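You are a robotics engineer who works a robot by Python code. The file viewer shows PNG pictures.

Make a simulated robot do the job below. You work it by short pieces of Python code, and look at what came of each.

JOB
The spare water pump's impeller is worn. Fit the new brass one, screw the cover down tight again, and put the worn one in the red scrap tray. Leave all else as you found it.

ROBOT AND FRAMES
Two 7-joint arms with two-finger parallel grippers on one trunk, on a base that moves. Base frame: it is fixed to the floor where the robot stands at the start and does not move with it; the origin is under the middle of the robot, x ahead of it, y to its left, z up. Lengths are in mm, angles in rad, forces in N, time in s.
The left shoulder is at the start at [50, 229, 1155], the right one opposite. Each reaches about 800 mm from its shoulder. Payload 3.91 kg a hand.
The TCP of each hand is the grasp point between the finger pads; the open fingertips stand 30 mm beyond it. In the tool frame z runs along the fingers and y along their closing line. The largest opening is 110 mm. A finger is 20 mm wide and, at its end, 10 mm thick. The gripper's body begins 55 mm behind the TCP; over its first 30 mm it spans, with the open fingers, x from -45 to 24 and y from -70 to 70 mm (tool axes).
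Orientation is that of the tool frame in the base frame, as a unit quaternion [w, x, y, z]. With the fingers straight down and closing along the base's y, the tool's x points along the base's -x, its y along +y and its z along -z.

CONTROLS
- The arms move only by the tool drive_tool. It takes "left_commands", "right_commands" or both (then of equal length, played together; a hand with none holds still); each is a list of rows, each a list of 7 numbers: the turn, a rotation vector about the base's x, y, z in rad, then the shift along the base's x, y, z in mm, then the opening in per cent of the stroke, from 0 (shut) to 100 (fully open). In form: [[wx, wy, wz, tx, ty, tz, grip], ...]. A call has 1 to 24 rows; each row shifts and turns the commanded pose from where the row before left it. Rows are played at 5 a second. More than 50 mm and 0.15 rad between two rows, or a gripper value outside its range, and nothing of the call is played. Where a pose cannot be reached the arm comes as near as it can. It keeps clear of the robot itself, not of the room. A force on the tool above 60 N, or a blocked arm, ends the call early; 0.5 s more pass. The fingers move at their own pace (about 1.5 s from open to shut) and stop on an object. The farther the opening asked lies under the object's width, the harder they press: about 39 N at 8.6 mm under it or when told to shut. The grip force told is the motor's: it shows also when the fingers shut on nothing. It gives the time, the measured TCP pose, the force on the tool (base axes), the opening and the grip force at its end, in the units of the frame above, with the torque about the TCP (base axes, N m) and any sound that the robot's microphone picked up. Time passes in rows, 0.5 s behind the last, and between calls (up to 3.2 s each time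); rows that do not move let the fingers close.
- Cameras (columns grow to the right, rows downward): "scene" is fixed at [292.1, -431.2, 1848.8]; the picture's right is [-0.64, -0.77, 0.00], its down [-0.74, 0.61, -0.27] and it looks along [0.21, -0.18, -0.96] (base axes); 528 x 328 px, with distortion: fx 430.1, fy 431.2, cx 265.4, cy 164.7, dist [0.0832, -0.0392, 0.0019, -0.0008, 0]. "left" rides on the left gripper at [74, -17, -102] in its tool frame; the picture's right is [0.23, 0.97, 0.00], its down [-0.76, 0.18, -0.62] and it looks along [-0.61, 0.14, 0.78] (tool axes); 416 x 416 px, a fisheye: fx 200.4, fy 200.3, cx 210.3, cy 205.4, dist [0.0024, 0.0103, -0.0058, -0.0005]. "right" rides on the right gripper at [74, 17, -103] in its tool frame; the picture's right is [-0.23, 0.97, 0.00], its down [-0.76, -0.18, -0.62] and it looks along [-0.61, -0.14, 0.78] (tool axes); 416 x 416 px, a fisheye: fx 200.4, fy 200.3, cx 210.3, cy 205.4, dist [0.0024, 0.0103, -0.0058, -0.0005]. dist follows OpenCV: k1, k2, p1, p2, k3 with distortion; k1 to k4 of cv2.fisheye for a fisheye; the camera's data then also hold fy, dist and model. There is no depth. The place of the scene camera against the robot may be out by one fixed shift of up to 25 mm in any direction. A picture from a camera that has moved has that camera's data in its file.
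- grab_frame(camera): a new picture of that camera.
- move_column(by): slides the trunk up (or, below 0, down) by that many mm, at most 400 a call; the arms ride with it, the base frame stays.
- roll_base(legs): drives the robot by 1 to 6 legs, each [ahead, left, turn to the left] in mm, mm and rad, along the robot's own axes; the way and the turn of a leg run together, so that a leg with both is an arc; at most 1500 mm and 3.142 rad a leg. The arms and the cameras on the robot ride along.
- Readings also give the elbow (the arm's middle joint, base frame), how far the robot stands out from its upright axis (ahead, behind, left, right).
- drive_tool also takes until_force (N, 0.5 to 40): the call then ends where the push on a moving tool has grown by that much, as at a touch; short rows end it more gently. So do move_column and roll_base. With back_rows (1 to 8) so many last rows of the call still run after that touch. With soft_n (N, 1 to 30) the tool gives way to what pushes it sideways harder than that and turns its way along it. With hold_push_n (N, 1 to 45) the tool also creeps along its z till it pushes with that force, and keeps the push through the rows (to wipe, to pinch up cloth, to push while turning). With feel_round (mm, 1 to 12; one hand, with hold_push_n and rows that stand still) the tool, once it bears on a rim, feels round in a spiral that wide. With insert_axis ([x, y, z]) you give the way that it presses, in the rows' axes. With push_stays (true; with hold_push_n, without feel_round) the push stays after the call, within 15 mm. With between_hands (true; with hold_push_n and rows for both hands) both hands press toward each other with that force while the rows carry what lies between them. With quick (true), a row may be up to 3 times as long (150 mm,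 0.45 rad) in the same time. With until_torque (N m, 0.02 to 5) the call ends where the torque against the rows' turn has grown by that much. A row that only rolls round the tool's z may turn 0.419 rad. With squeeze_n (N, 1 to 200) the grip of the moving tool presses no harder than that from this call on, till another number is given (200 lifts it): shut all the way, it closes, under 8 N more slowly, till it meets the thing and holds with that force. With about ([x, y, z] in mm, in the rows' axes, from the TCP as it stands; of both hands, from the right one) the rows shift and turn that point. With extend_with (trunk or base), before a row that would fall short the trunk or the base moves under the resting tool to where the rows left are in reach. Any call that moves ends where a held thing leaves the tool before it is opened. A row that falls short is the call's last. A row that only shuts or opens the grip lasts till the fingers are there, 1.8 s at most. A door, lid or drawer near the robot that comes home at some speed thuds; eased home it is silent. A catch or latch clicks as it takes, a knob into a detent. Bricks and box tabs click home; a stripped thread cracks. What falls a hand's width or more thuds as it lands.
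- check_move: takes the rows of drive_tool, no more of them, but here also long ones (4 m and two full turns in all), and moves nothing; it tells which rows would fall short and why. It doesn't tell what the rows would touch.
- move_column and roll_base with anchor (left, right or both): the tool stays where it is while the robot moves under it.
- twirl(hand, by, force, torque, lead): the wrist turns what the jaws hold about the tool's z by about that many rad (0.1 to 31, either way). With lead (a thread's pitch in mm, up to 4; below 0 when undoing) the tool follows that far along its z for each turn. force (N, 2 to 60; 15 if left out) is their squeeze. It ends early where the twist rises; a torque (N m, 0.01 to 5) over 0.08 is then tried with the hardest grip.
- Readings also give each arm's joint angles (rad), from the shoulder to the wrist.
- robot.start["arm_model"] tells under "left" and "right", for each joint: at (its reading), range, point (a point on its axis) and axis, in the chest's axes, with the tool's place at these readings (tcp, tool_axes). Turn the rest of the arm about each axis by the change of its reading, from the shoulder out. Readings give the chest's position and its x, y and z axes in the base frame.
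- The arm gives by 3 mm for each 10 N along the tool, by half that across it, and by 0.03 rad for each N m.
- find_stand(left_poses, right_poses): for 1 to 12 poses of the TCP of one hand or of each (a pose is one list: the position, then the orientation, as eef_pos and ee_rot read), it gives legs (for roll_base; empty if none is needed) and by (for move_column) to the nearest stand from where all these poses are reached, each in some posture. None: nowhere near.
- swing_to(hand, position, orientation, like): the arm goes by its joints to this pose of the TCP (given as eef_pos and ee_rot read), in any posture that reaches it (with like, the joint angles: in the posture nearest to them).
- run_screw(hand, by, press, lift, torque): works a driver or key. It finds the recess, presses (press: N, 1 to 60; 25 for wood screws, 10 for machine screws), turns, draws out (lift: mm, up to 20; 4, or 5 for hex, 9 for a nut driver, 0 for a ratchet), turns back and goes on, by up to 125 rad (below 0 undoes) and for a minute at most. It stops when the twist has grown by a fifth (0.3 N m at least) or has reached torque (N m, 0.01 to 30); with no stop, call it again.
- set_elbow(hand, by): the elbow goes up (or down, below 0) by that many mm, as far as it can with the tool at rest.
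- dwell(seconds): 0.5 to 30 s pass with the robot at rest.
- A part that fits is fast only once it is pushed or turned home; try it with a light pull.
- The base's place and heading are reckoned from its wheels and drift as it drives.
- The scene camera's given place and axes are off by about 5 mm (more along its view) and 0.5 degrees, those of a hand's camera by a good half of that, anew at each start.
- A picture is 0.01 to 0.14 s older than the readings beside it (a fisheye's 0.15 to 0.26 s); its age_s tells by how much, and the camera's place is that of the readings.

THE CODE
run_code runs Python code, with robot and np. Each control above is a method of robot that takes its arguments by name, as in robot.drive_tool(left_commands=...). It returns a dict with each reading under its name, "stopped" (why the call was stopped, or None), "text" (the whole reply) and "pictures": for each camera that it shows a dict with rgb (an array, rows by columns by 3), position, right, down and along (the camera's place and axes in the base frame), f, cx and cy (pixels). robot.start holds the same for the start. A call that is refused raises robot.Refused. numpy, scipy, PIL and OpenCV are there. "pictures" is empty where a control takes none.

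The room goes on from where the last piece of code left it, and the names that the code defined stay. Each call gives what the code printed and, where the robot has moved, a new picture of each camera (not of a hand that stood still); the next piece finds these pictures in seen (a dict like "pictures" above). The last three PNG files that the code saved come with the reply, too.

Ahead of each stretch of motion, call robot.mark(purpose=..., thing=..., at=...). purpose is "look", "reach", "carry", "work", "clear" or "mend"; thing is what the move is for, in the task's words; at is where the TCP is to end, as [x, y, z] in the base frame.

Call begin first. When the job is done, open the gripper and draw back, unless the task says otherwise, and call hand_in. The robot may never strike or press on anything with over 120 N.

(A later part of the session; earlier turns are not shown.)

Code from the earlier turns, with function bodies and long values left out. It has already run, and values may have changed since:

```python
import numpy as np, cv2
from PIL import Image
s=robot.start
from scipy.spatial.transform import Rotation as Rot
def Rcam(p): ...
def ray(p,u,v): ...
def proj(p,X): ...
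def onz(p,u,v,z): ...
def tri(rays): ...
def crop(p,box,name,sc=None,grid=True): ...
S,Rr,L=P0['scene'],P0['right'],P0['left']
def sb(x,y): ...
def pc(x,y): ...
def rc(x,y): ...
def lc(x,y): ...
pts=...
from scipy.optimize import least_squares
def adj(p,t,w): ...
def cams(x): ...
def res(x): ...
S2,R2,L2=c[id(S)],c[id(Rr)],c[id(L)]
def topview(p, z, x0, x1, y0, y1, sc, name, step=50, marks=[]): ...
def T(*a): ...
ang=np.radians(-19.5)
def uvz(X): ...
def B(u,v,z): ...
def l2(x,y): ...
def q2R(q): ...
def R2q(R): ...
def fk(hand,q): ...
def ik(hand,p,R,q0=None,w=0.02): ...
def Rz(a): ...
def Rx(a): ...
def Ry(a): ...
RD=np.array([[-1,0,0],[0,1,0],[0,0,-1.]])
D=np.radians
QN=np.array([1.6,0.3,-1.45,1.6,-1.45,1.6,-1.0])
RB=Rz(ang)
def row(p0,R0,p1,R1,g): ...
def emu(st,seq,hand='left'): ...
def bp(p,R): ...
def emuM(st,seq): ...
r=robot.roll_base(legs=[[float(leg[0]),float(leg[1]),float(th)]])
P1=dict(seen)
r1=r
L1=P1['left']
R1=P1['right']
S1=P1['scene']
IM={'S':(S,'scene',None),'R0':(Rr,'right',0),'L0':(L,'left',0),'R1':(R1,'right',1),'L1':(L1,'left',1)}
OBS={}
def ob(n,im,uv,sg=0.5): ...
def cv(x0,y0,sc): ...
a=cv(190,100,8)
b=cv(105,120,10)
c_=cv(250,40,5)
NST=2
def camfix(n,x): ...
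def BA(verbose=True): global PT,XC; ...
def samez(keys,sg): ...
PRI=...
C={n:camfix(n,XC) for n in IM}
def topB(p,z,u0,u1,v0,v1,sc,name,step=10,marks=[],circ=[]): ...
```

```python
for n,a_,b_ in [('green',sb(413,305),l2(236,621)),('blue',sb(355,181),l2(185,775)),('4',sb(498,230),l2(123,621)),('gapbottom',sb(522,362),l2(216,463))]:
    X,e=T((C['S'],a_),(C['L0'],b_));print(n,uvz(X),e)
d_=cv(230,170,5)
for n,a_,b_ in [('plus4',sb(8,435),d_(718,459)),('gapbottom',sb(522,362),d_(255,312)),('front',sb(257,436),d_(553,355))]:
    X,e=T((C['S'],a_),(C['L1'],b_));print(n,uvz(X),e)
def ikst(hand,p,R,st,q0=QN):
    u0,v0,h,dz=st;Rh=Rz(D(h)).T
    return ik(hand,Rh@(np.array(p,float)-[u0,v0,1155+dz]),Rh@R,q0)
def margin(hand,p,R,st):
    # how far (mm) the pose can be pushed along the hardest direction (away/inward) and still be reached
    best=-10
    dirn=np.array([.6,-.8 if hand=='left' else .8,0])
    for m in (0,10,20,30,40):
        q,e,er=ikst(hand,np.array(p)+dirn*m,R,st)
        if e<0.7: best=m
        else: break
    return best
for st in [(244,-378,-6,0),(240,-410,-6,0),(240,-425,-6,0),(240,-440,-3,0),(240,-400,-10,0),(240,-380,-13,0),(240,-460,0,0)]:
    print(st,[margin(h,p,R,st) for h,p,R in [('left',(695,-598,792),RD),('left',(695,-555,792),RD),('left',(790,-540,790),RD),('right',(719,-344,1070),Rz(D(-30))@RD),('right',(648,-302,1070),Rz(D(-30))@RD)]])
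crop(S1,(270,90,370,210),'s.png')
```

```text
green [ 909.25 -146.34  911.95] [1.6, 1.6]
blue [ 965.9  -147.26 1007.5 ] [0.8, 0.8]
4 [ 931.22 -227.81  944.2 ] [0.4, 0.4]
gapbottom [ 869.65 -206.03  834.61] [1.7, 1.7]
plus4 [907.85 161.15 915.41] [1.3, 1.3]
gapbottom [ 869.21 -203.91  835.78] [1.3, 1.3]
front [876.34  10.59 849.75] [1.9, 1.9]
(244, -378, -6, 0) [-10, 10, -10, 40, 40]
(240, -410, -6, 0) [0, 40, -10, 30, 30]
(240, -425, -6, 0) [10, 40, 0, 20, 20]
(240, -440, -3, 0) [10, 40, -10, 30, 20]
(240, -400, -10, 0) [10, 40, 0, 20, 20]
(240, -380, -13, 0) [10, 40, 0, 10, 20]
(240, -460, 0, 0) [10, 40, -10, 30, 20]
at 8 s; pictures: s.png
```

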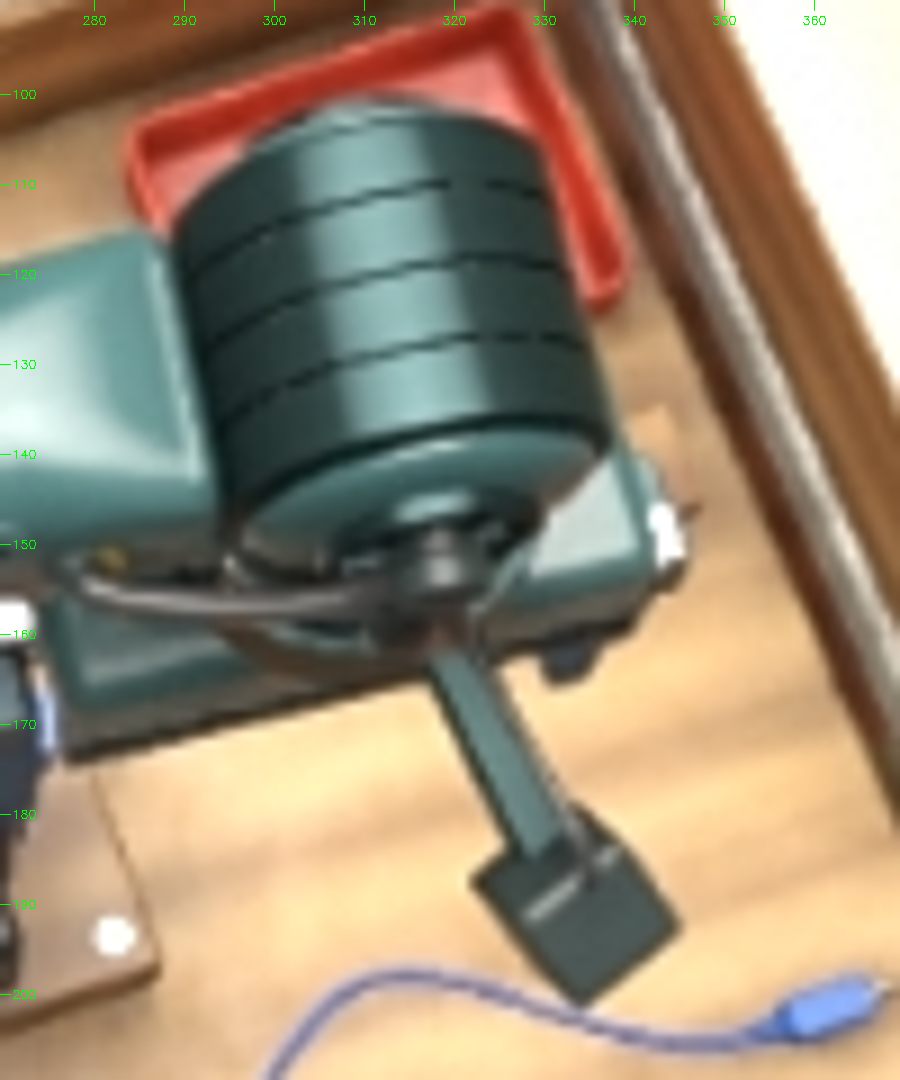

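```python
def ony(p,u,v,y):
    o,d=ray(p,u,v);return o+d*(y-o[1])/d[1]
for q in [(315,77),(330,68),(339,57),(342,45),(340,32)]: print('R thigh',ony(R2,*q,-135))
for q in [(372,78),(385,73),(390,71)]: print('L thigh',ony(R2,*q,145))
crop(L1,(150,0,330,70),'l.png');crop(S1,(220,230,420,328),'s.png')
st=(244,-378,-13,0)
for yaw,lean in [(90,0),(90,20),(-90,0),(-90,10),(-90,-10)]:
  R=Ry(D(-15))@Rx(D(lean))@Rz(D(yaw))@RD
  for q0 in (QN,[1.2,.6,-1.0,1.4,-2,1.1,2.9],[1.2,.6,-2.0,1.4,-2,1.1,-2.9]):
    print(yaw,lean,R[:,2],*ikst('left',(833,-262,780),R,st,q0))
```

```text
R thigh [ 117.44 -135.    586.44]
R thigh [  82.38 -135.    687.44]
R thigh [  49.67 -135.    739.19]
R thigh [  17.9  -135.    759.32]
R thigh [ -16.46 -135.    758.72]
L thigh [117.28 145.   556.53]
L thigh [ 86.56 145.   632.66]
L thigh [ 75.19 145.   659.56]
90 0 [ 0.26  0.   -0.97] [ 1.21  0.71 -1.63  1.42 -2.05  1.11 -0.49] 0.00013427743300998348 1.7125537157263604e-06
90 0 [ 0.26  0.   -0.97] [ 0.97  0.68 -1.25  1.42  0.91 -1.27  2.54] 0.00780798190249405 1.8046829668671564e-05
90 0 [ 0.26  0.   -0.97] [ 1.1   0.7  -1.47  1.42 -2.13  1.18 -0.53] 0.0008436221174490018 2.8305587937576637e-06
90 20 [ 0.24  0.34 -0.91] [ 1.29  0.51 -1.79  1.28 -2.11  1.38 -0.34] 0.00010341736650429064 1.3727127871381165e-06
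90 20 [ 0.24  0.34 -0.91] [ 0.53 -0.14  0.    1.28 -0.53 -1.65  1.82] 0.0009963614593961644 2.909297296223659e-06
90 20 [ 0.24  0.34 -0.91] [ 1.13  0.52 -1.52  1.28 -2.29  1.49 -0.43] 0.000302708282705681 3.0387550700810105e-06
-90 0 [ 0.26  0.   -0.97] [ 1.71  0.5  -2.52  1.57 -2.06  0.63 -2.95] 13.772500163501086 0.17066851871419803
-90 0 [ 0.26  0.   -0.97] [ 1.02  0.69 -1.35  1.42 -2.19  1.23  2.57] 2.0947930857870658e-05 3.3569826945310306e-07
-90 0 [ 0.26  0.   -0.97] [ 1.71  0.5  -2.52  1.57 -2.06  0.63 -2.95] 13.772460448854858 0.17066859882930127
-90 10 [ 0.25  0.17 -0.95] [ 1.7   0.41 -2.52  1.53 -1.98  0.81 -2.95] 15.040798901433057 0.17723030073675583
-90 10 [ 0.25  0.17 -0.95] [ 1.08  0.61 -1.42  1.37 -2.26  1.37  2.65] 8.100045839159544e-06 4.4614687687388707e-07
-90 10 [ 0.25  0.17 -0.95] [ 1.7   0.41 -2.52  1.53 -1.98  0.81 -2.95] 15.040741079051028 0.17723042341233128
-90 -10 [ 0.25 -0.17 -0.95] [ 1.7   0.59 -2.52  1.59 -2.14  0.45 -2.95] 12.989304524509734 0.16768018291369535
-90 -10 [ 0.25 -0.17 -0.95] [ 0.96  0.76 -1.27  1.44 -2.08  1.08  2.46] 5.263301806512161e-05 5.812781193749755e-07
-90 -10 [ 0.25 -0.17 -0.95] [ 1.7   0.59 -2.52  1.59 -2.14  0.45 -2.95] 12.989283748223926 0.16768022313814956
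at 8 s; pictures: l.png, s.png
```

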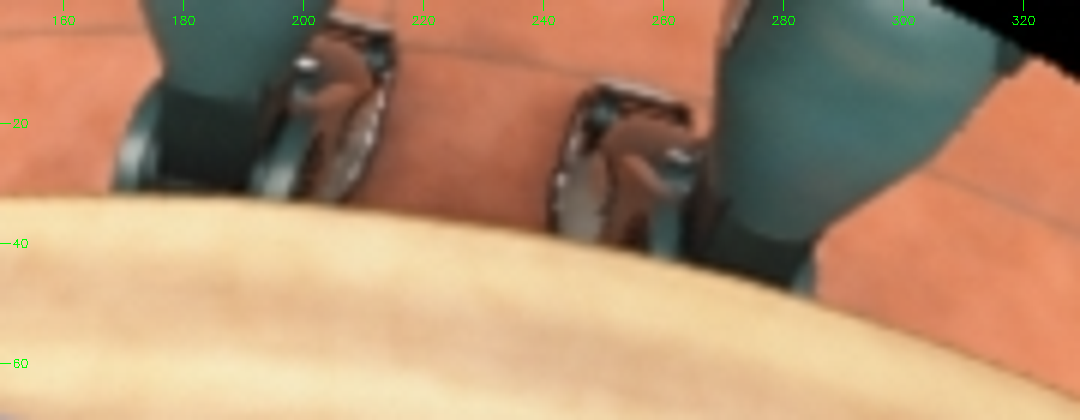

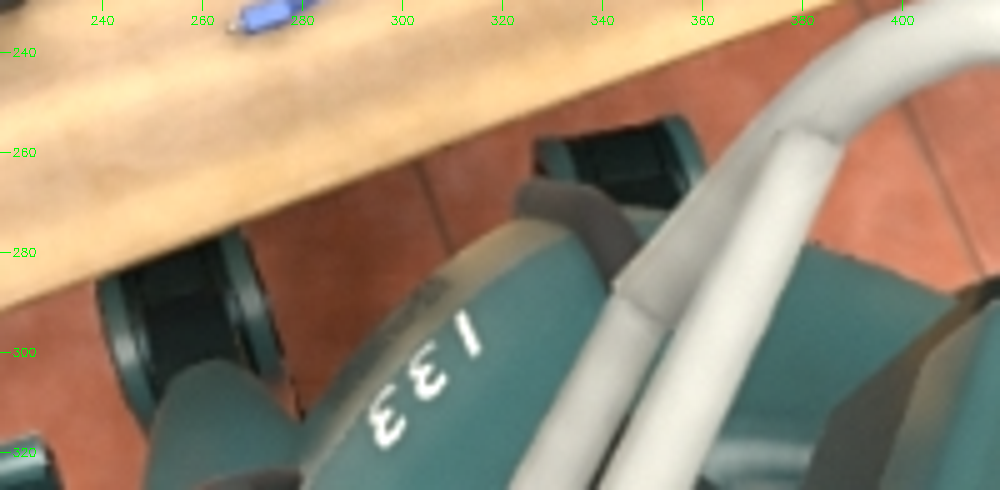

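```python
def toolcam(p,rd,hand):
    Rt=q2R(rd[hand+'_ee_rot']);pt=np.array(rd[hand+'_eef_pos']);q=dict(p)
    q['position']=Rt.T@(p['position']-pt)
    for k in('right','down','along'):q[k]=Rt.T@p[k]
    return q
def planeview(p,O,A,Bv,a0,a1,b0,b1,sc,name,step=10):
    aa=np.arange(a0,a1,1/sc);bb=np.arange(b0,b1,1/sc)
    BB,AA=np.meshgrid(bb,aa,indexing='ij')
    X=np.array(O)+AA.ravel()[:,None]*np.array(A)+BB.ravel()[:,None]*np.array(Bv)
    uv=proj(p,X).reshape(*AA.shape,2).astype(np.float32)
    im=cv2.remap(np.ascontiguousarray(p['rgb']),uv[...,0],uv[...,1],cv2.INTER_CUBIC);raw=im.copy()
    for x in np.arange(np.ceil(a0/step)*step,a1,step):
        cv2.putText(im,'%g'%x,(int((x-a0)*sc)-12,12),0,.4,(0,255,0),1)
        for y in np.arange(np.ceil(b0/step)*step,b1,step): cv2.drawMarker(im,(int((x-a0)*sc),int((y-b0)*sc)),(0,220,0),cv2.MARKER_CROSS,5,1)
    for y in np.arange(np.ceil(b0/step)*step,b1,step): cv2.putText(im,'%g'%y,(2,int((y-b0)*sc)+4),0,.4,(0,255,0),1)
    if name: Image.fromarray(im).save(name)
    return raw
tl=toolcam(L,s,'left')
tl=dict(tl);tl['rgb']=(255*(tl['rgb']/255.)**.6).astype(np.uint8)
_=planeview(tl,(10,0,0),(0,1,0),(0,0,-1),-95,95,-40,70,7,'f.png')
_=planeview(tl,(24,0,0),(0,1,0),(0,0,-1),-95,95,40,130,7,'f2.png')
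S1c=adj(S1,XC[0:3],XC[3:6]);ts=toolcam(S1c,r1,'left')
_=planeview(ts,(0,0,-62),(0,-1,0),(1,0,0),-95,95,-70,120,5,'f3.png')
```

```text
at 8 s; pictures: f.png, f2.png, f3.png
```

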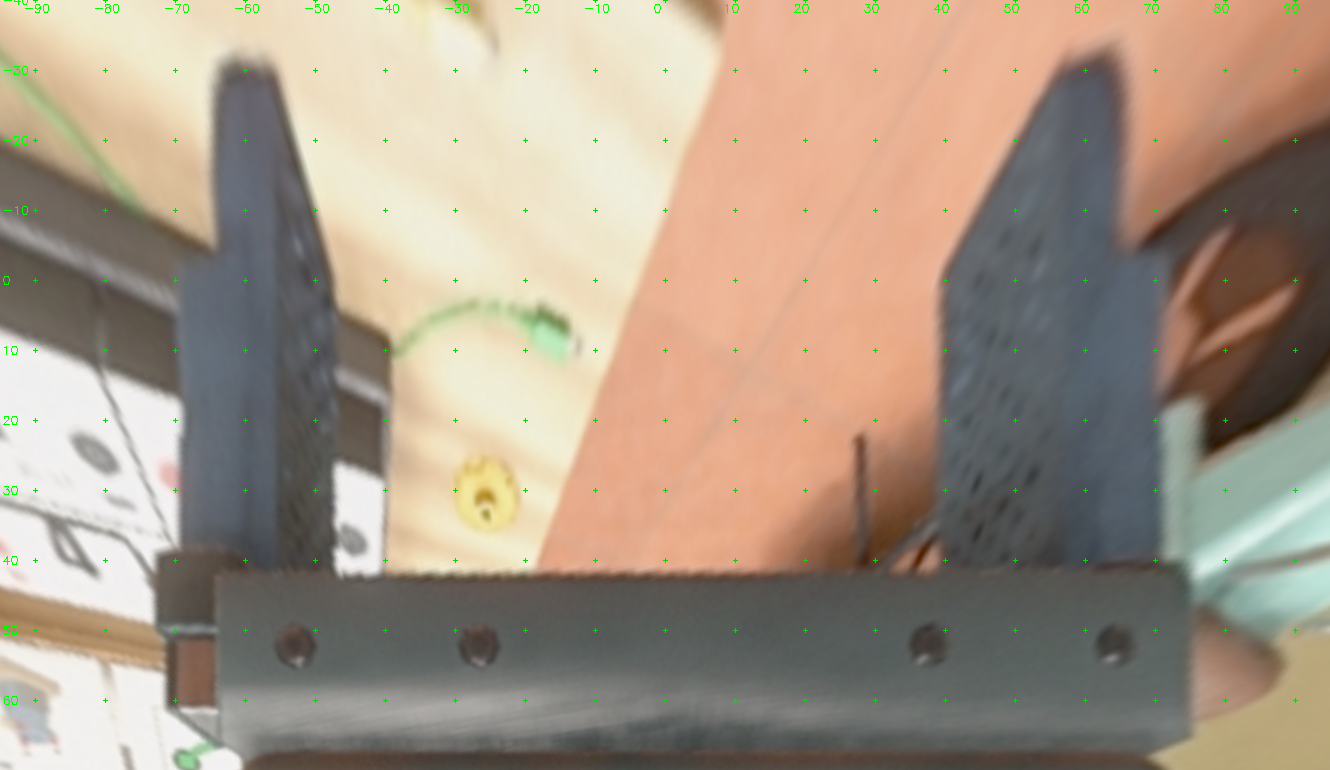

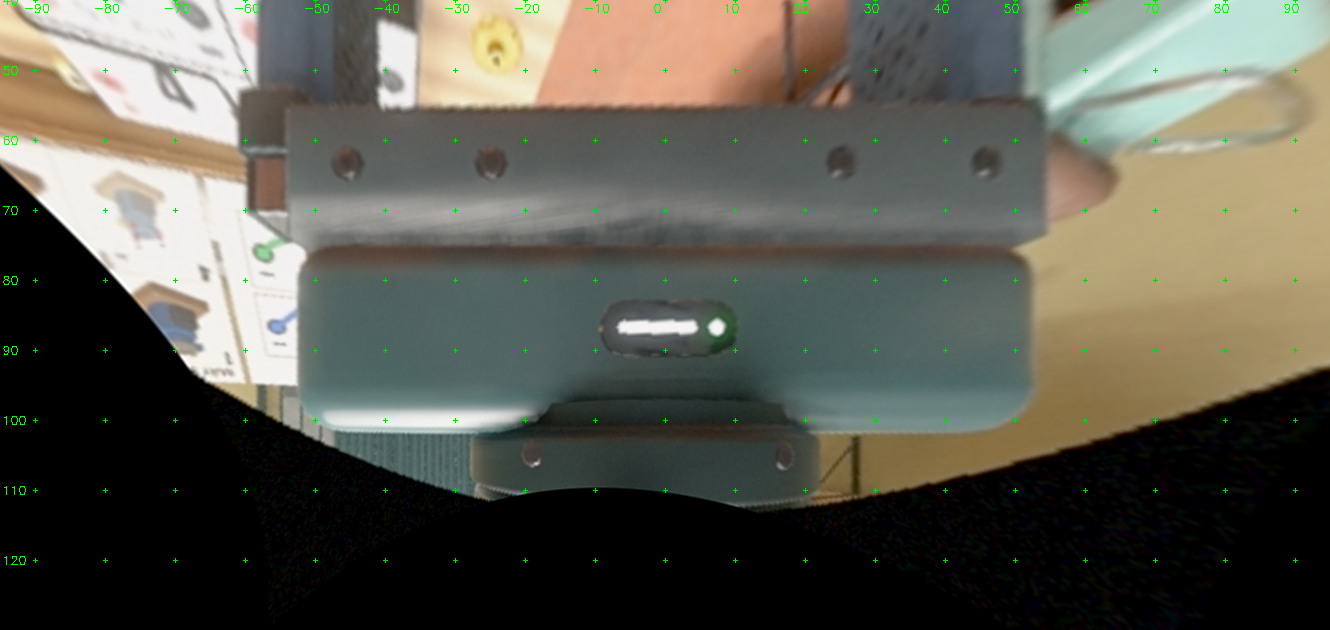

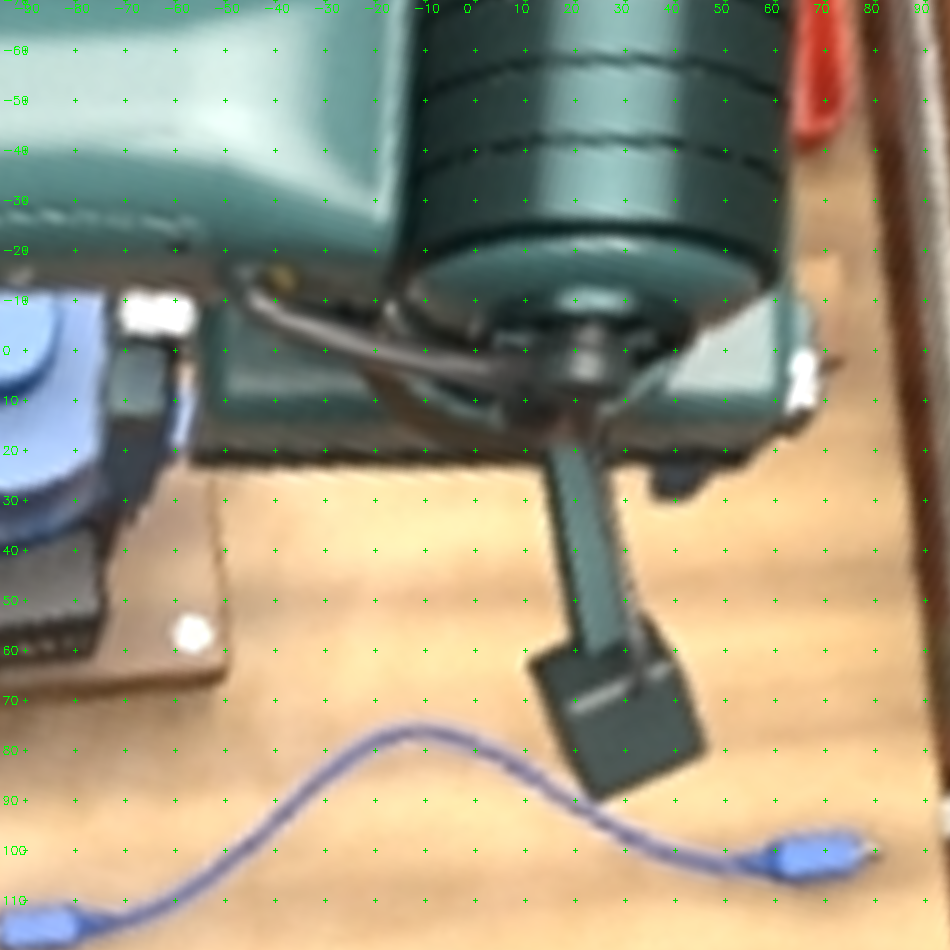

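```python
from scipy.spatial.transform import Slerp
ST={'r':r1}
def upd(r):
    if 'left_eef_pos' in r: ST['r']=r
    return r
def pose(h):
    r=ST['r'];return RB.T@np.array(r[h+'_eef_pos']),RB.T@q2R(r[h+'_ee_rot'])
def opening(h): return ST['r'][h+'_opening']
def mark(pu,th,p): robot.mark(purpose=pu,thing=th,at=[float(x) for x in RB@np.array(p,float)])
def path(h,wps,step=40,rstep=0.135,start=None,n=None,rnd=0):
    """wps: list of (p,R,open_mm) in the bench frame -> list of samples"""
    p0,R0=pose(h) if start is None else start[:2]
    g0=GR[h] if start is None else start[2]
    Ps=[p0];Rs=[R0];Gs=[g0]
    for p,R,g in wps:
        Ps.append(np.array(p,float));Rs.append(Rs[-1] if R is None else R);Gs.append(Gs[-1] if g is None else g)
    cost=[max(np.linalg.norm(Ps[i+1]-Ps[i])/step,np.linalg.norm(Rot.from_matrix(Rs[i+1]@Rs[i].T).as_rotvec())/rstep,1e-3) for i in range(len(wps))]
    tt=np.r_[0,np.cumsum(cost)];N=n or int(np.ceil(tt[-1]))+(1 if tt[-1]>2.5 else 0)
    w=np.ones(N)
    if N>=4: w[0]=w[-1]=.5
    ts=np.clip(np.r_[0,np.cumsum(w)]/w.sum()*tt[-1],0,tt[-1])
    sl=Slerp(tt,Rot.from_matrix(Rs))
    PP=np.array([[np.interp(t,tt,np.array(Ps)[:,k]) for k in range(3)] for t in ts])
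    for _ in range(rnd): PP[1:-1]=.25*PP[:-2]+.5*PP[1:-1]+.25*PP[2:]
    return [(PP[i],sl(t).as_matrix(),float(np.interp(t,tt,Gs))) for i,t in enumerate(ts)]
def torows(sm):
    return [[float(x) for x in list(RB@Rot.from_matrix(b[1]@a[1].T).as_rotvec())+list(RB@(b[0]-a[0]))+[np.clip(b[2]/1.1,0,100)]] for a,b in zip(sm[:-1],sm[1:])]
GR={'left':110,'right':110}
def show(r,hands=('left','right')):
    for h in hands:
        p,R=pose(h);print(h,'uvz',p,'zax',R[:,2].round(3).tolist(),'xax',R[:,0].round(3).tolist(),'F',RB.T@np.array(r[h+'_contact_force']),'T',RB.T@np.array(r[h+'_ft_torque']),'open',r[h+'_opening'],r[h+'_finger_force'],'q',r[h+'_joint angles'])
    skip=('left_','right_','trunk travel','robot x','stands out','chest axes')
    print(' | '.join(l for l in r['text'].split('\n') if not l.startswith(skip) or 'mean' in l))
def drive(check=True,**kw):
    cm={h+'_commands':kw.pop(h) for h in('left','right') if h in kw}
    if check:
        t=robot.check_move(**cm)['text']
        if 'every row' not in t: print('CHECK:',t);raise RuntimeError(t)
    r=upd(robot.drive_tool(**cm,**kw))
    for k,v in cm.items(): GR[k.split('_')[0]]=v[-1][6]*1.1
    show(r,[k.split('_')[0] for k in cm]);return r
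def go(h,wps,step=40,rstep=.135,rnd=0,hold=0,n=None,**kw):
    rows=torows(path(h,wps,step,rstep,rnd=rnd,n=n));rows+=[[0]*6+[rows[-1][6]]]*hold
    for i in range(0,len(rows),24):
        r=drive(**{h:rows[i:i+24]},**kw)
        if r['stopped']: break
    return r
RSD=Ry(D(-16))@Rx(D(5))@Rz(D(90))@RD
HC=np.array([838.5,-281,758])
pre=HC-RSD[:,2]*(24+95)
mark('reach','screwdriver',pre)
r=upd(robot.roll_base(legs=[[0,0,-0.118]]));show(r);print(r['chest axes'],r['robot x, y, heading'])
P2=r['pictures']
if not r['stopped']:
    r=go('left',[(pre-RSD[:,2]*90,Ry(D(-12))@Rx(D(4))@Rz(D(72))@RD,48),(pre,RSD,38)],rnd=1)
```

```text
left uvz [ 587.52 -457.21 1083.1 ] zax [0.002, -0.002, -1.0] xax [-0.98, 0.201, -0.002] F [-0.12 -0.57  0.  ] T [-0.04 -0.01 -0.03] open 109.9 0.0 q [1.733, 0.246, -1.354, 1.84, -1.349, 1.772, -1.51]
right uvz [ 278.87 -876.17 1126.7 ] zax [0.0, -0.002, -1.0] xax [-0.98, 0.201, -0.001] F [ 0.59  0.74 -0.6 ] T [-0.01  0.02  0.  ] open 110.2 0.0 q [1.806, 0.115, 1.038, 2.21, 1.072, 1.812, 0.691]
clock: 11.4 | chest position: [104.3, -437.6, 1155.9] | stops so far: 2 | stopped in leg 1: the robot was blocked (the scanner: something stands in the base's way); the commanded pose is now the measured one
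[[0.856, -0.5169, 0.0], [0.5169, 0.856, 0.0], [0.0, 0.0, 1.0]] [104.7, -442.1, -0.538]
at 11 s; pictures: scene, right, left
```

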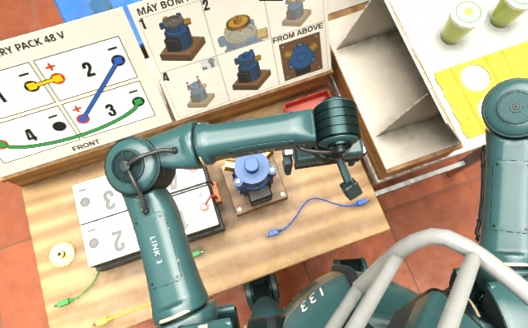

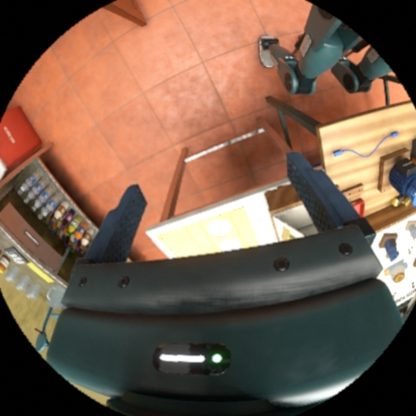

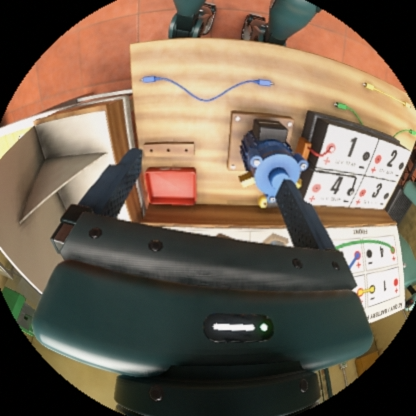

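```python
def chk(h,seq):
    p0,R0=pose(h);sm=[(p0,R0,50)]+[(np.array(p,float),R,50) for p,R in seq]
    return robot.check_move(**{h+'_commands':torows(sm)})['text']
print(chk('left',[((672,-344,1000),RD),((695,-513,900),RD),((695,-598,850),RD),((695,-598,790),RD)]))
print(chk('left',[((672,-344,1000),RD),((790,-530,900),Ry(D(-8))@RD),((800,-545,790),Ry(D(-8))@Rx(D(-5))@RD)]))
STD=(244.4,-377.7,-11.63,0)
print([margin(h,p,R,STD) for h,p,R in [('left',(695,-598,792),RD),('left',(695,-555,792),RD),('left',(790,-540,790),RD),('right',(719,-344,1070),Rz(D(-30))@RD),('right',(648,-302,1070),Rz(D(-30))@RD)]])
L2_=P2['left'];R2_=P2['right'];S2_=P2['scene']
crop(L2_,(215,100,325,230),'l.png');crop(L2_,(125,125,215,225),'l2.png')
```

```text
every row is in reach
every row is in reach
[0, 40, -10, 30, 30]
Traceback (most recent call last):
  File "code21", line 9, in <module>
    L2_=P2['left'];R2_=P2['right'];S2_=P2['scene']
        ~~^^^^^^^^
KeyError: 'left'
at 11 s; pictures: scene
```

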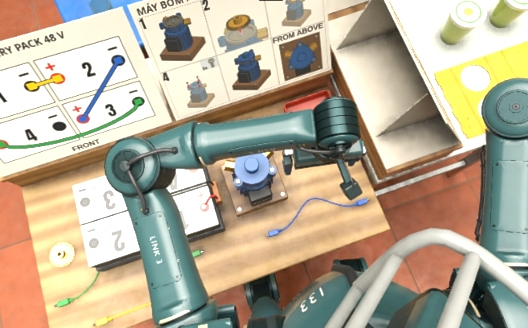

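```python
def grab(c): return robot.grab_frame(camera=c)['pictures'][c]
def avg(c,n=4):
    ps=[grab(c) for i in range(n)];p=dict(ps[-1]);p['rgb']=np.mean([q['rgb'].astype(float) for q in ps],0).round().astype(np.uint8);return p
L2_=avg('left');R2_=avg('right');S2_=avg('scene');r2=ST['r']
mark('reach','screwdriver',pre)
r=go('left',[(pre-RSD[:,2]*90,Ry(D(-12))@Rx(D(4))@Rz(D(72))@RD,48),(pre,RSD,38)],rnd=1)
L3=avg('left');r3=r
crop(L2_,(215,100,325,230),'l.png');crop(L2_,(125,125,215,225),'l2.png');crop(L3,(130,70,290,250),'l3.png')
```

```text
left uvz [ 806.04 -290.61  872.5 ] zax [0.275, 0.086, -0.958] xax [0.022, -0.996, -0.083] F [ 0.17 -0.79 -0.3 ] T [-0.05  0.01  0.02] open 37.5 0.0 q [1.433, 0.66, -1.698, 1.614, -1.988, 1.347, -0.319]
clock: 15.1 | left joints allow a turn about the tool's z of: [2.793, -3.84] | chest position: [105.1, -438.1, 1155.2] | stops so far: 2
at 15 s; pictures: scene, left, l.png, l2.png, l3.png
```

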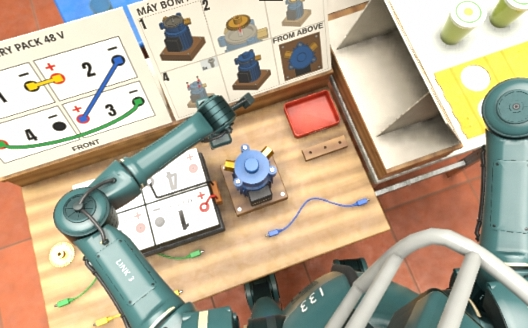

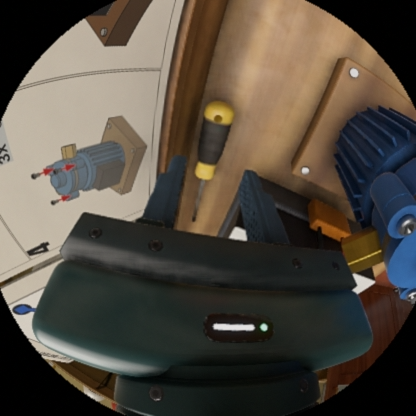

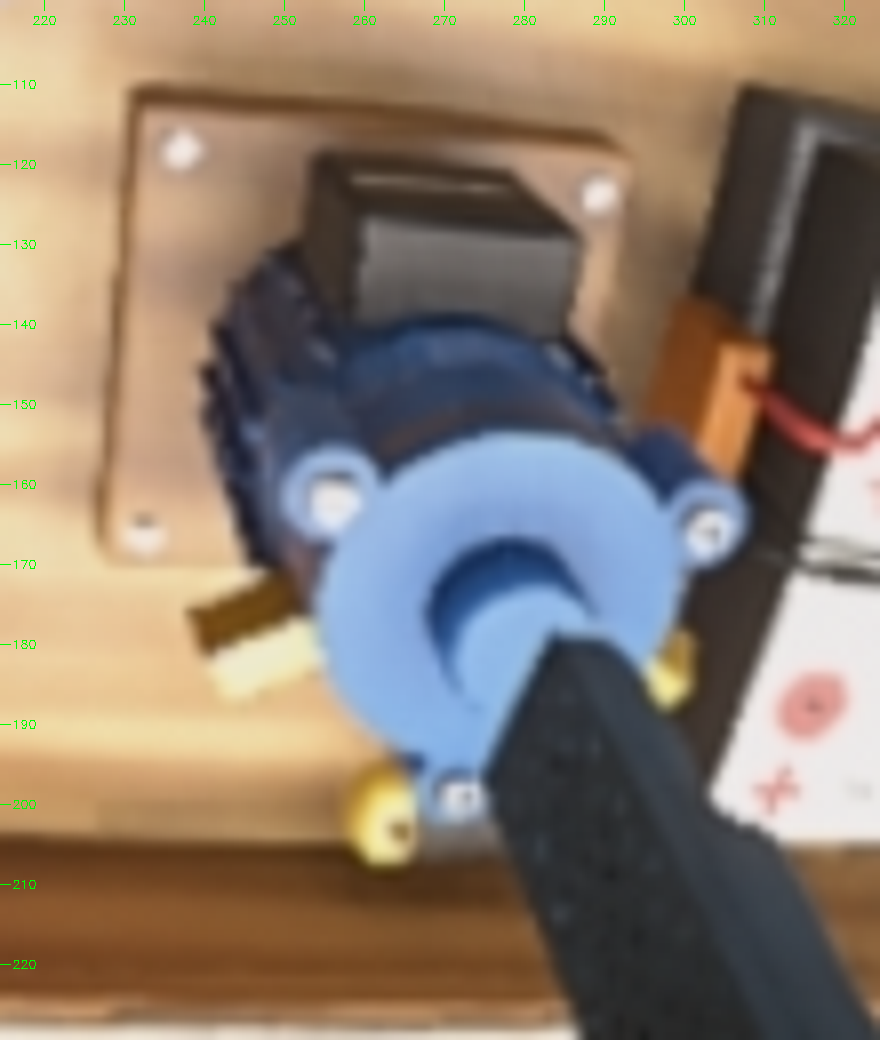

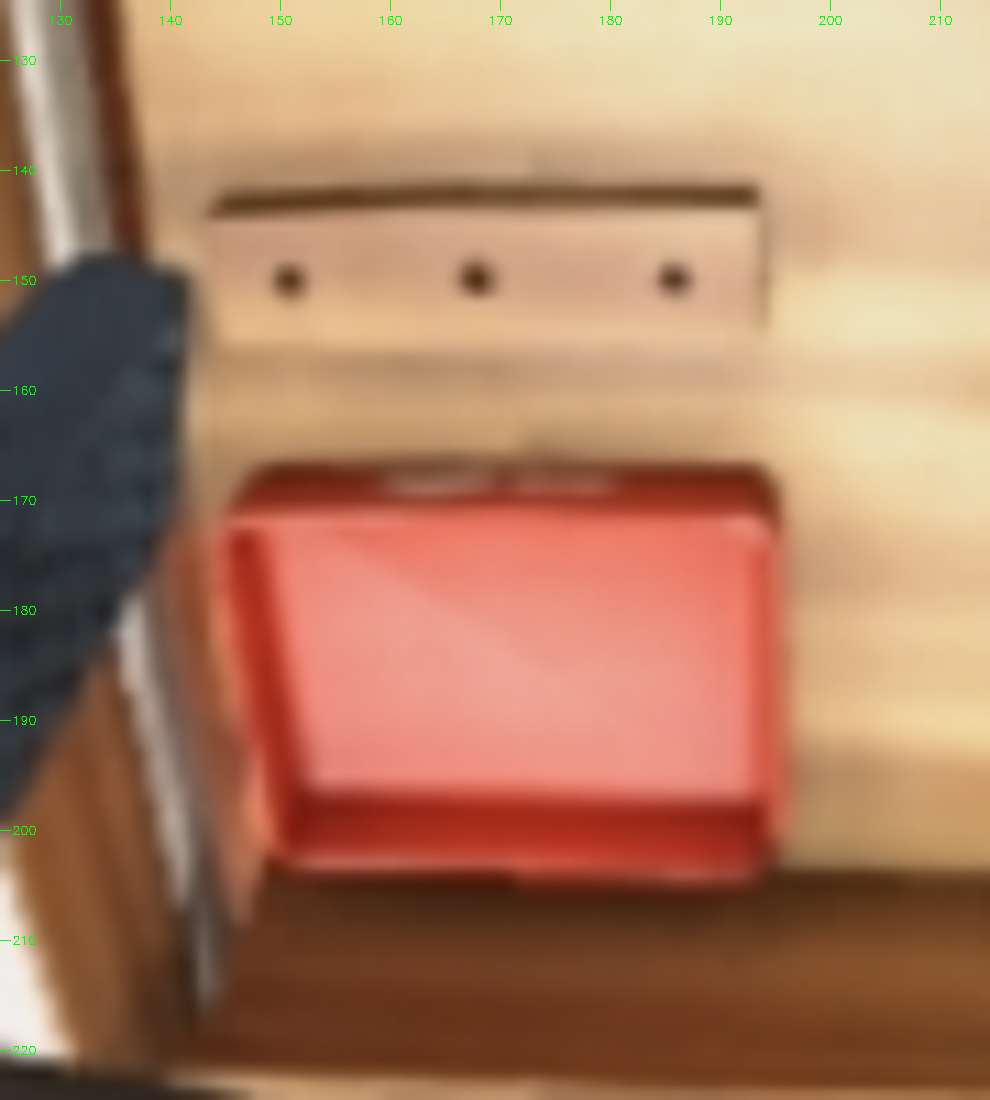

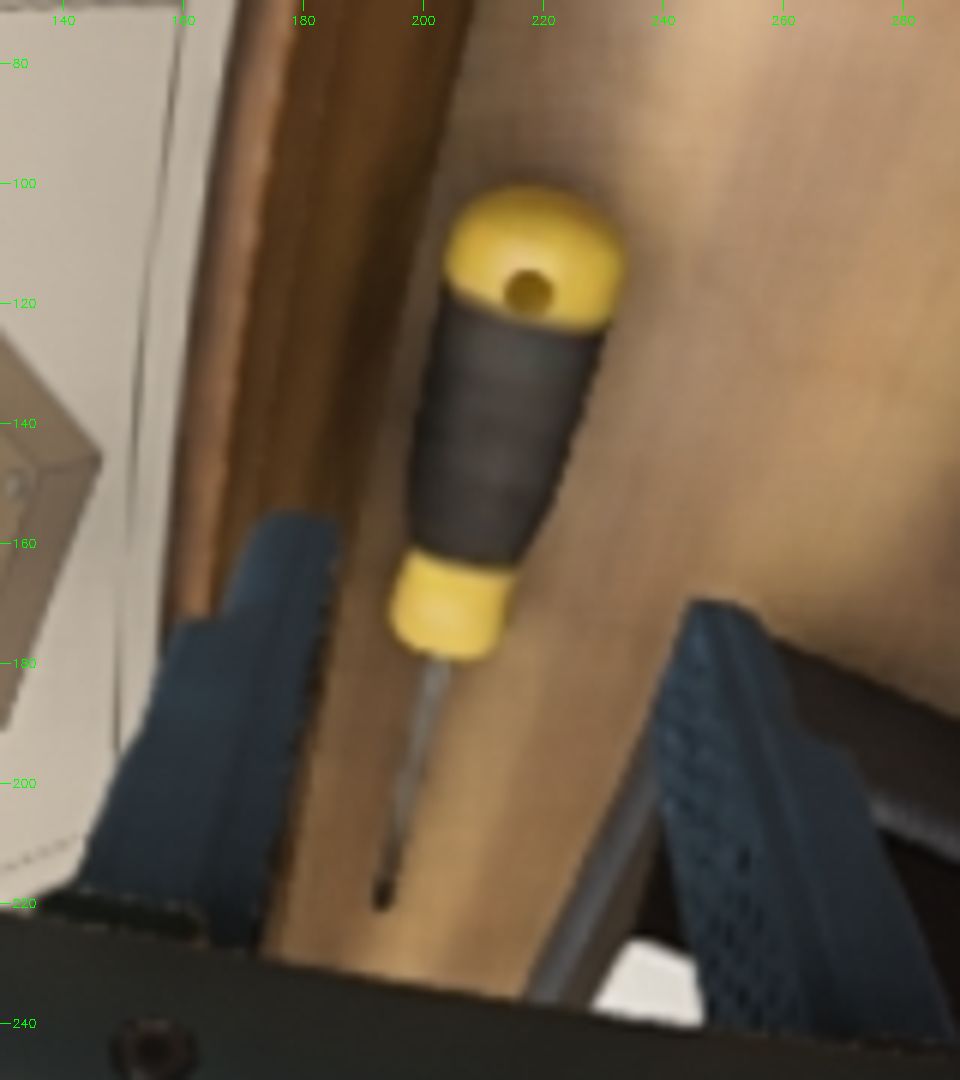

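```python
crop(L3,(280,40,416,200),'l.png');crop(L3,(330,170,416,320),'l2.png',sc=8)
crop(R2_,(320,110,416,230),'r.png',sc=9)
```

```text
at 15 s; pictures: l.png, l2.png, r.png
```

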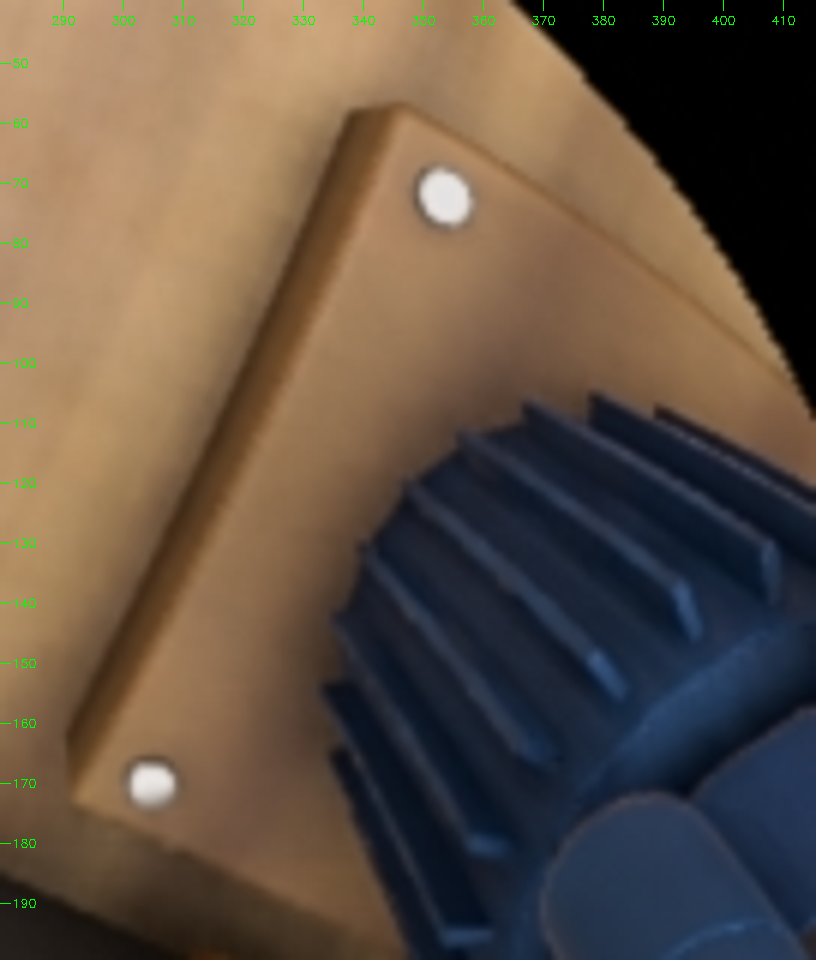

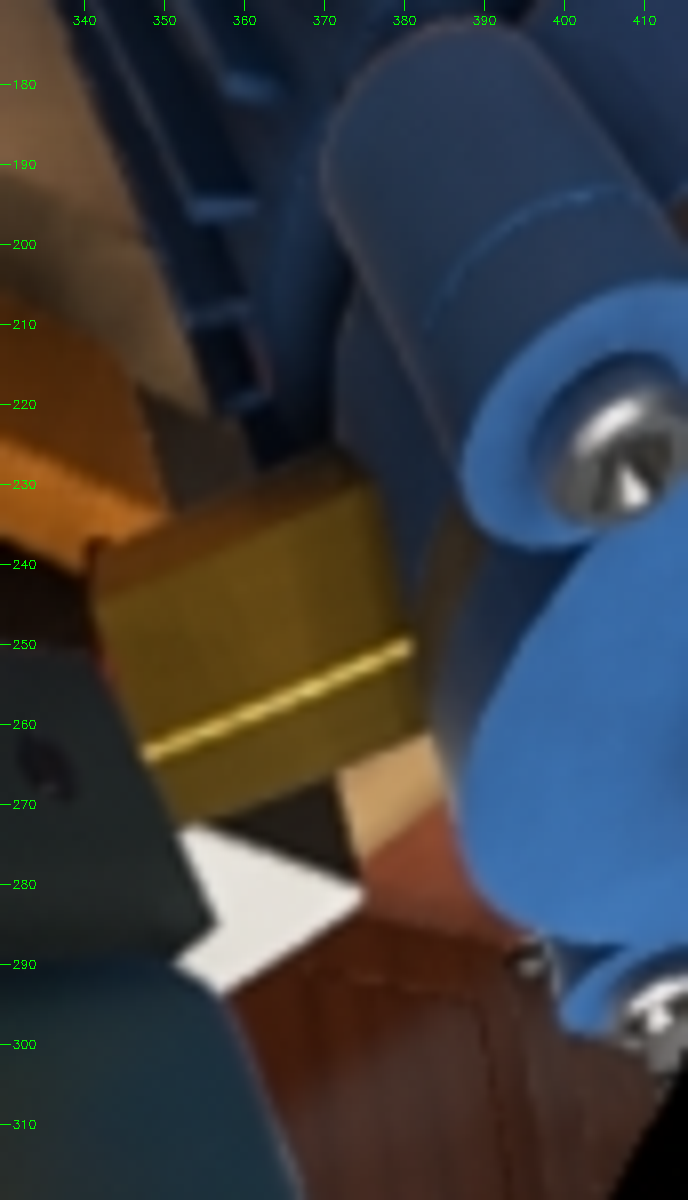

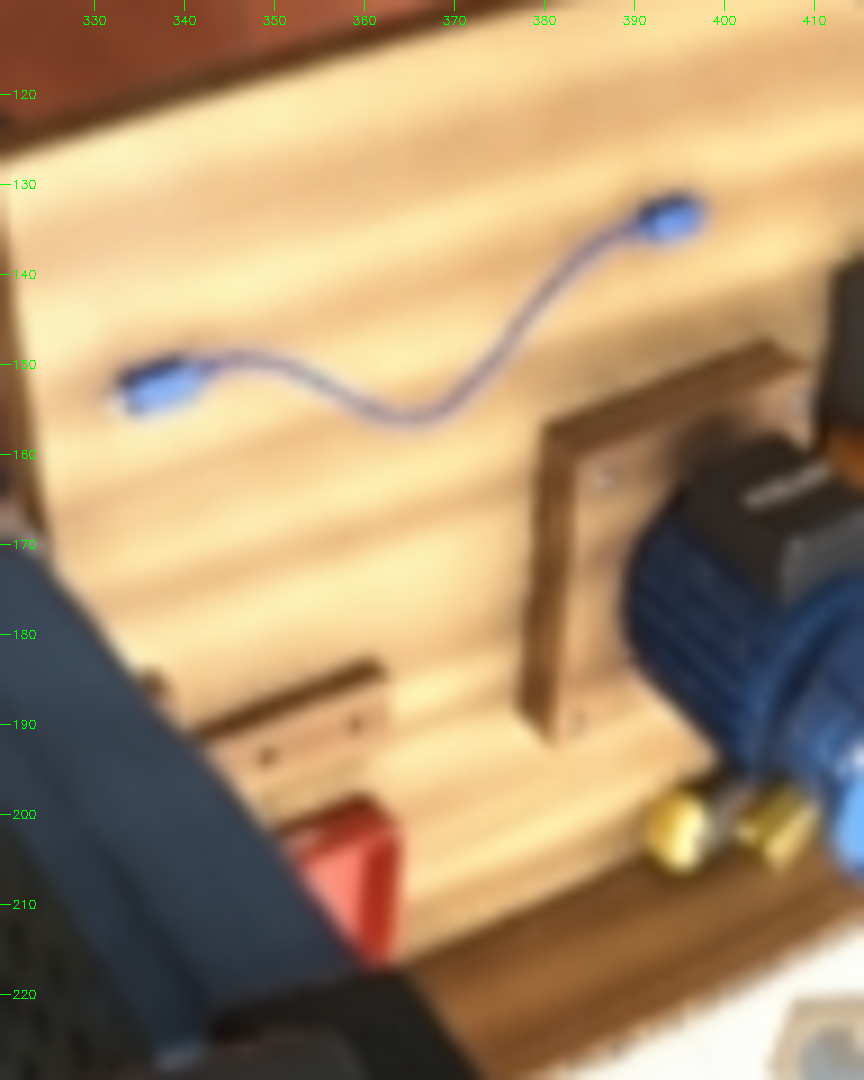

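```python
IM.update({'L2':(L2_,'left',2),'R2':(R2_,'right',2),'L3':(L3,'left',2)});NST=3
del OBS['collar']['R1']
a=cv(215,100,8);b=cv(125,125,11);c_=cv(320,110,9);e=cv(280,40,6);f_=cv(330,170,8);g=cv(130,70,6)
ob('basescrewR','L2',a(181,150));ob('basescrewL','L2',a(598,196));ob('basescrewRB','L2',a(144,535))
ob('sR','L2',a(336,501));ob('sL','L2',a(707,533));ob('sB','L2',a(460,797));ob('hang','L2',a(400,829),.7)
ob('hole1','L2',b(674,279));ob('hole2','L2',b(477,279));ob('hole3','L2',b(290,281))
ob('blueplugL','R2',c_(672,217));ob('blueplugR','R2',c_(161,387));ob('basescrewR','R2',c_(603,480));ob('basescrewRB','R2',c_(575,723));ob('hole1','R2',c_(356,724));ob('hole2','R2',c_(267,756))
ob('basescrewRB','L3',e(444,197));ob('basescrewLB','L3',e(152,784));ob('basescrewLB','S',pc(507,527),1.5)
ob('sB','L3',f_(622,468),1.5);ob('sL','L3',f_(672,1018),1.5)
ob('hang','L3',g(528,292),.7)
ob('tip','L3',g(382,908),.7);ob('tip','S',pc(76,443),.7)
ob('batfar','L3',g(633,940),1);ob('batfar','S',pc(339,408),1)
PRI[3]=samez(['basescrewL','basescrewR','basescrewRB','basescrewLB'],.3)
PRI.append(lambda d:[(np.linalg.norm(d['basescrewLB']-(d['basescrewL']+d['basescrewRB']-d['basescrewR'])))/.7])
BA()
C={n:camfix(n,XC) for n in IM}
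for q in [g(470,10),g(440,180),g(400,340),g(350,540),g(300,800)]: print('railbase',uvz(onz(C['L3'],*q,742)))
for q in [g(290,10),g(255,250),g(220,550)]: print('railtop',uvz(onz(C['L3'],*q,822)),uvz(onz(C['L3'],*q,826)))
_=topB(C['L3'],758,790,890,-340,-100,6,'t1.png',10)
```

```text
res L1 blueplugL [-1.06 -0.81]
  res L3 sL [-1.78 -0.46]
cost 22.75885001271642 [[ 4.07 22.   -0.25]
 [ 2.67  2.81  2.47]
 [-0.57 -0.68  3.56]
 [ 2.43 -3.98 -3.72]
 [-1.29  2.27 -1.57]
 [-1.26 -5.86  2.68]] [-0.98  0.46 -0.01 -0.07  0.3   0.  ]
blueplugL [ 385.42 -506.6   749.69] [ 532.42 -348.89  749.69]
blueplugR [ 300.37 -732.98  749.86] [ 527.81 -590.67  749.86]
greenplug [ 468.86 -323.26  749.96] [ 549.87 -148.21  749.96]
greenplug2 [580.1  -17.88 749.93] [552.8  176.78 749.93]
tablecorner [ 204.03 -745.17  737.89] [ 441.07 -634.32  737.89]
basescrewL [ 483.47 -476.57  772.38] [ 614.82 -287.85  772.38]
basescrewR [ 443.68 -585.57  772.37] [ 613.69 -403.88  772.37]
hole1 [ 483.42 -717.04  758.99] [ 695.05 -514.54  758.99]
hole2 [ 469.48 -756.73  758.96] [ 695.15 -556.61  758.96]
hole3 [ 454.86 -795.78  758.97] [ 694.4  -598.3   758.97]
imp [679.47 -72.27 745.74] [664.62 158.69 745.74]
batcorner [ 474.18 -414.15  839.85] [ 585.23 -232.11  839.85]
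yplug [485.3  -62.91 749.64] [478.46 102.69 749.64]
basescrewRB [ 552.57 -625.2   772.38] [ 729.57 -404.89  772.38]
sR [ 482.37 -581.02  910.34] [ 648.65 -386.67  910.34]
sL [ 509.9  -504.71  910.35] [ 649.13 -305.55  910.35]
sB [ 562.38 -566.94  910.28] [ 719.37 -346.69  910.28]
knob [ 518.29 -550.82  923.92] [ 672.43 -346.22  923.92]
collar [ 713.01 -499.29  756.98] [ 838.78 -232.65  756.98]
hang [ 685.79 -569.9   771.53] [ 836.69 -308.29  771.53]
railR [ 598.16 -882.51  834.68] [ 858.44 -632.22  834.68]
basescrewLB [ 592.14 -516.3   772.37] [ 730.52 -289.03  772.37]
tip [ 751.04 -393.48  746.27] [ 839.31 -120.21  746.27]
batfar [ 658.1  -485.99  838.28] [ 782.58 -238.44  838.28]
railbase [ 866.8  -350.62  742.  ]
railbase [ 864.96 -315.83  742.  ]
railbase [ 865.99 -280.02  742.  ]
railbase [ 868.26 -228.9   742.  ]
railbase [ 869.41 -144.48  742.  ]
railtop [ 866.29 -353.75  822.  ] [ 864.47 -354.27  826.  ]
railtop [ 865.57 -319.72  822.  ] [ 863.77 -321.16  826.  ]
railtop [ 864.92 -269.89  822.  ] [ 863.14 -272.67  826.  ]
at 15 s; pictures: t1.png
```

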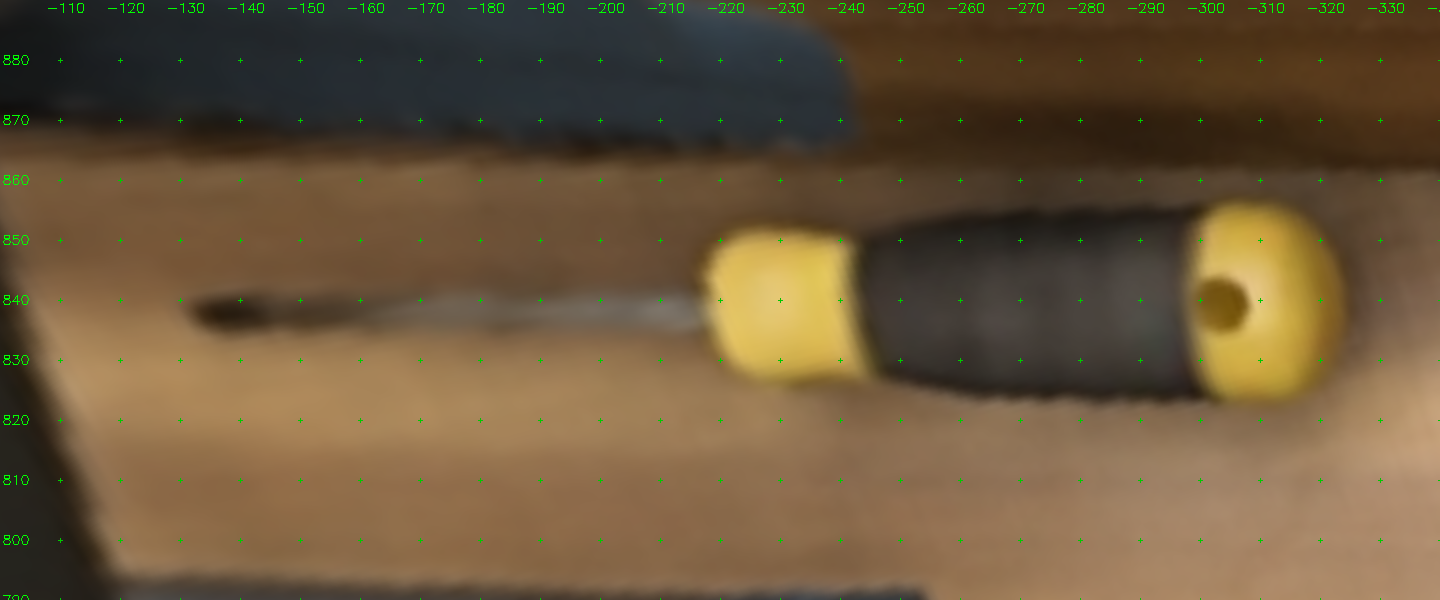

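```python
G1=np.array([830.0,-286,781])
mark('reach','screwdriver',G1)
rows=torows(path('left',[(G1+[0,0,20],RSD,35)],step=25))
for x in rows: x[6]=35/1.1
r=drive(left=rows)
L4=avg('left');IM['L4']=(L4,'left',2)
crop(L4,(130,70,290,250),'l3.png')
_=topB(camfix('L4',XC),758,790,890,-340,-100,6,'t1.png',10)
```

```text
left uvz [ 829.79 -286.97  800.3 ] zax [0.269, 0.087, -0.959] xax [0.021, -0.996, -0.085] F [ 0.38  0.13 -0.7 ] T [ 0.01 -0.03 -0.01] open 34.8 0.1 q [1.333, 0.579, -1.763, 1.401, -2.03, 1.185, -0.379]
clock: 16.5 | left joints allow a turn about the tool's z of: [2.618, -3.84] | chest position: [104.2, -438.4, 1154.5] | stops so far: 2
at 17 s; pictures: scene, left, l3.png, t1.png
```

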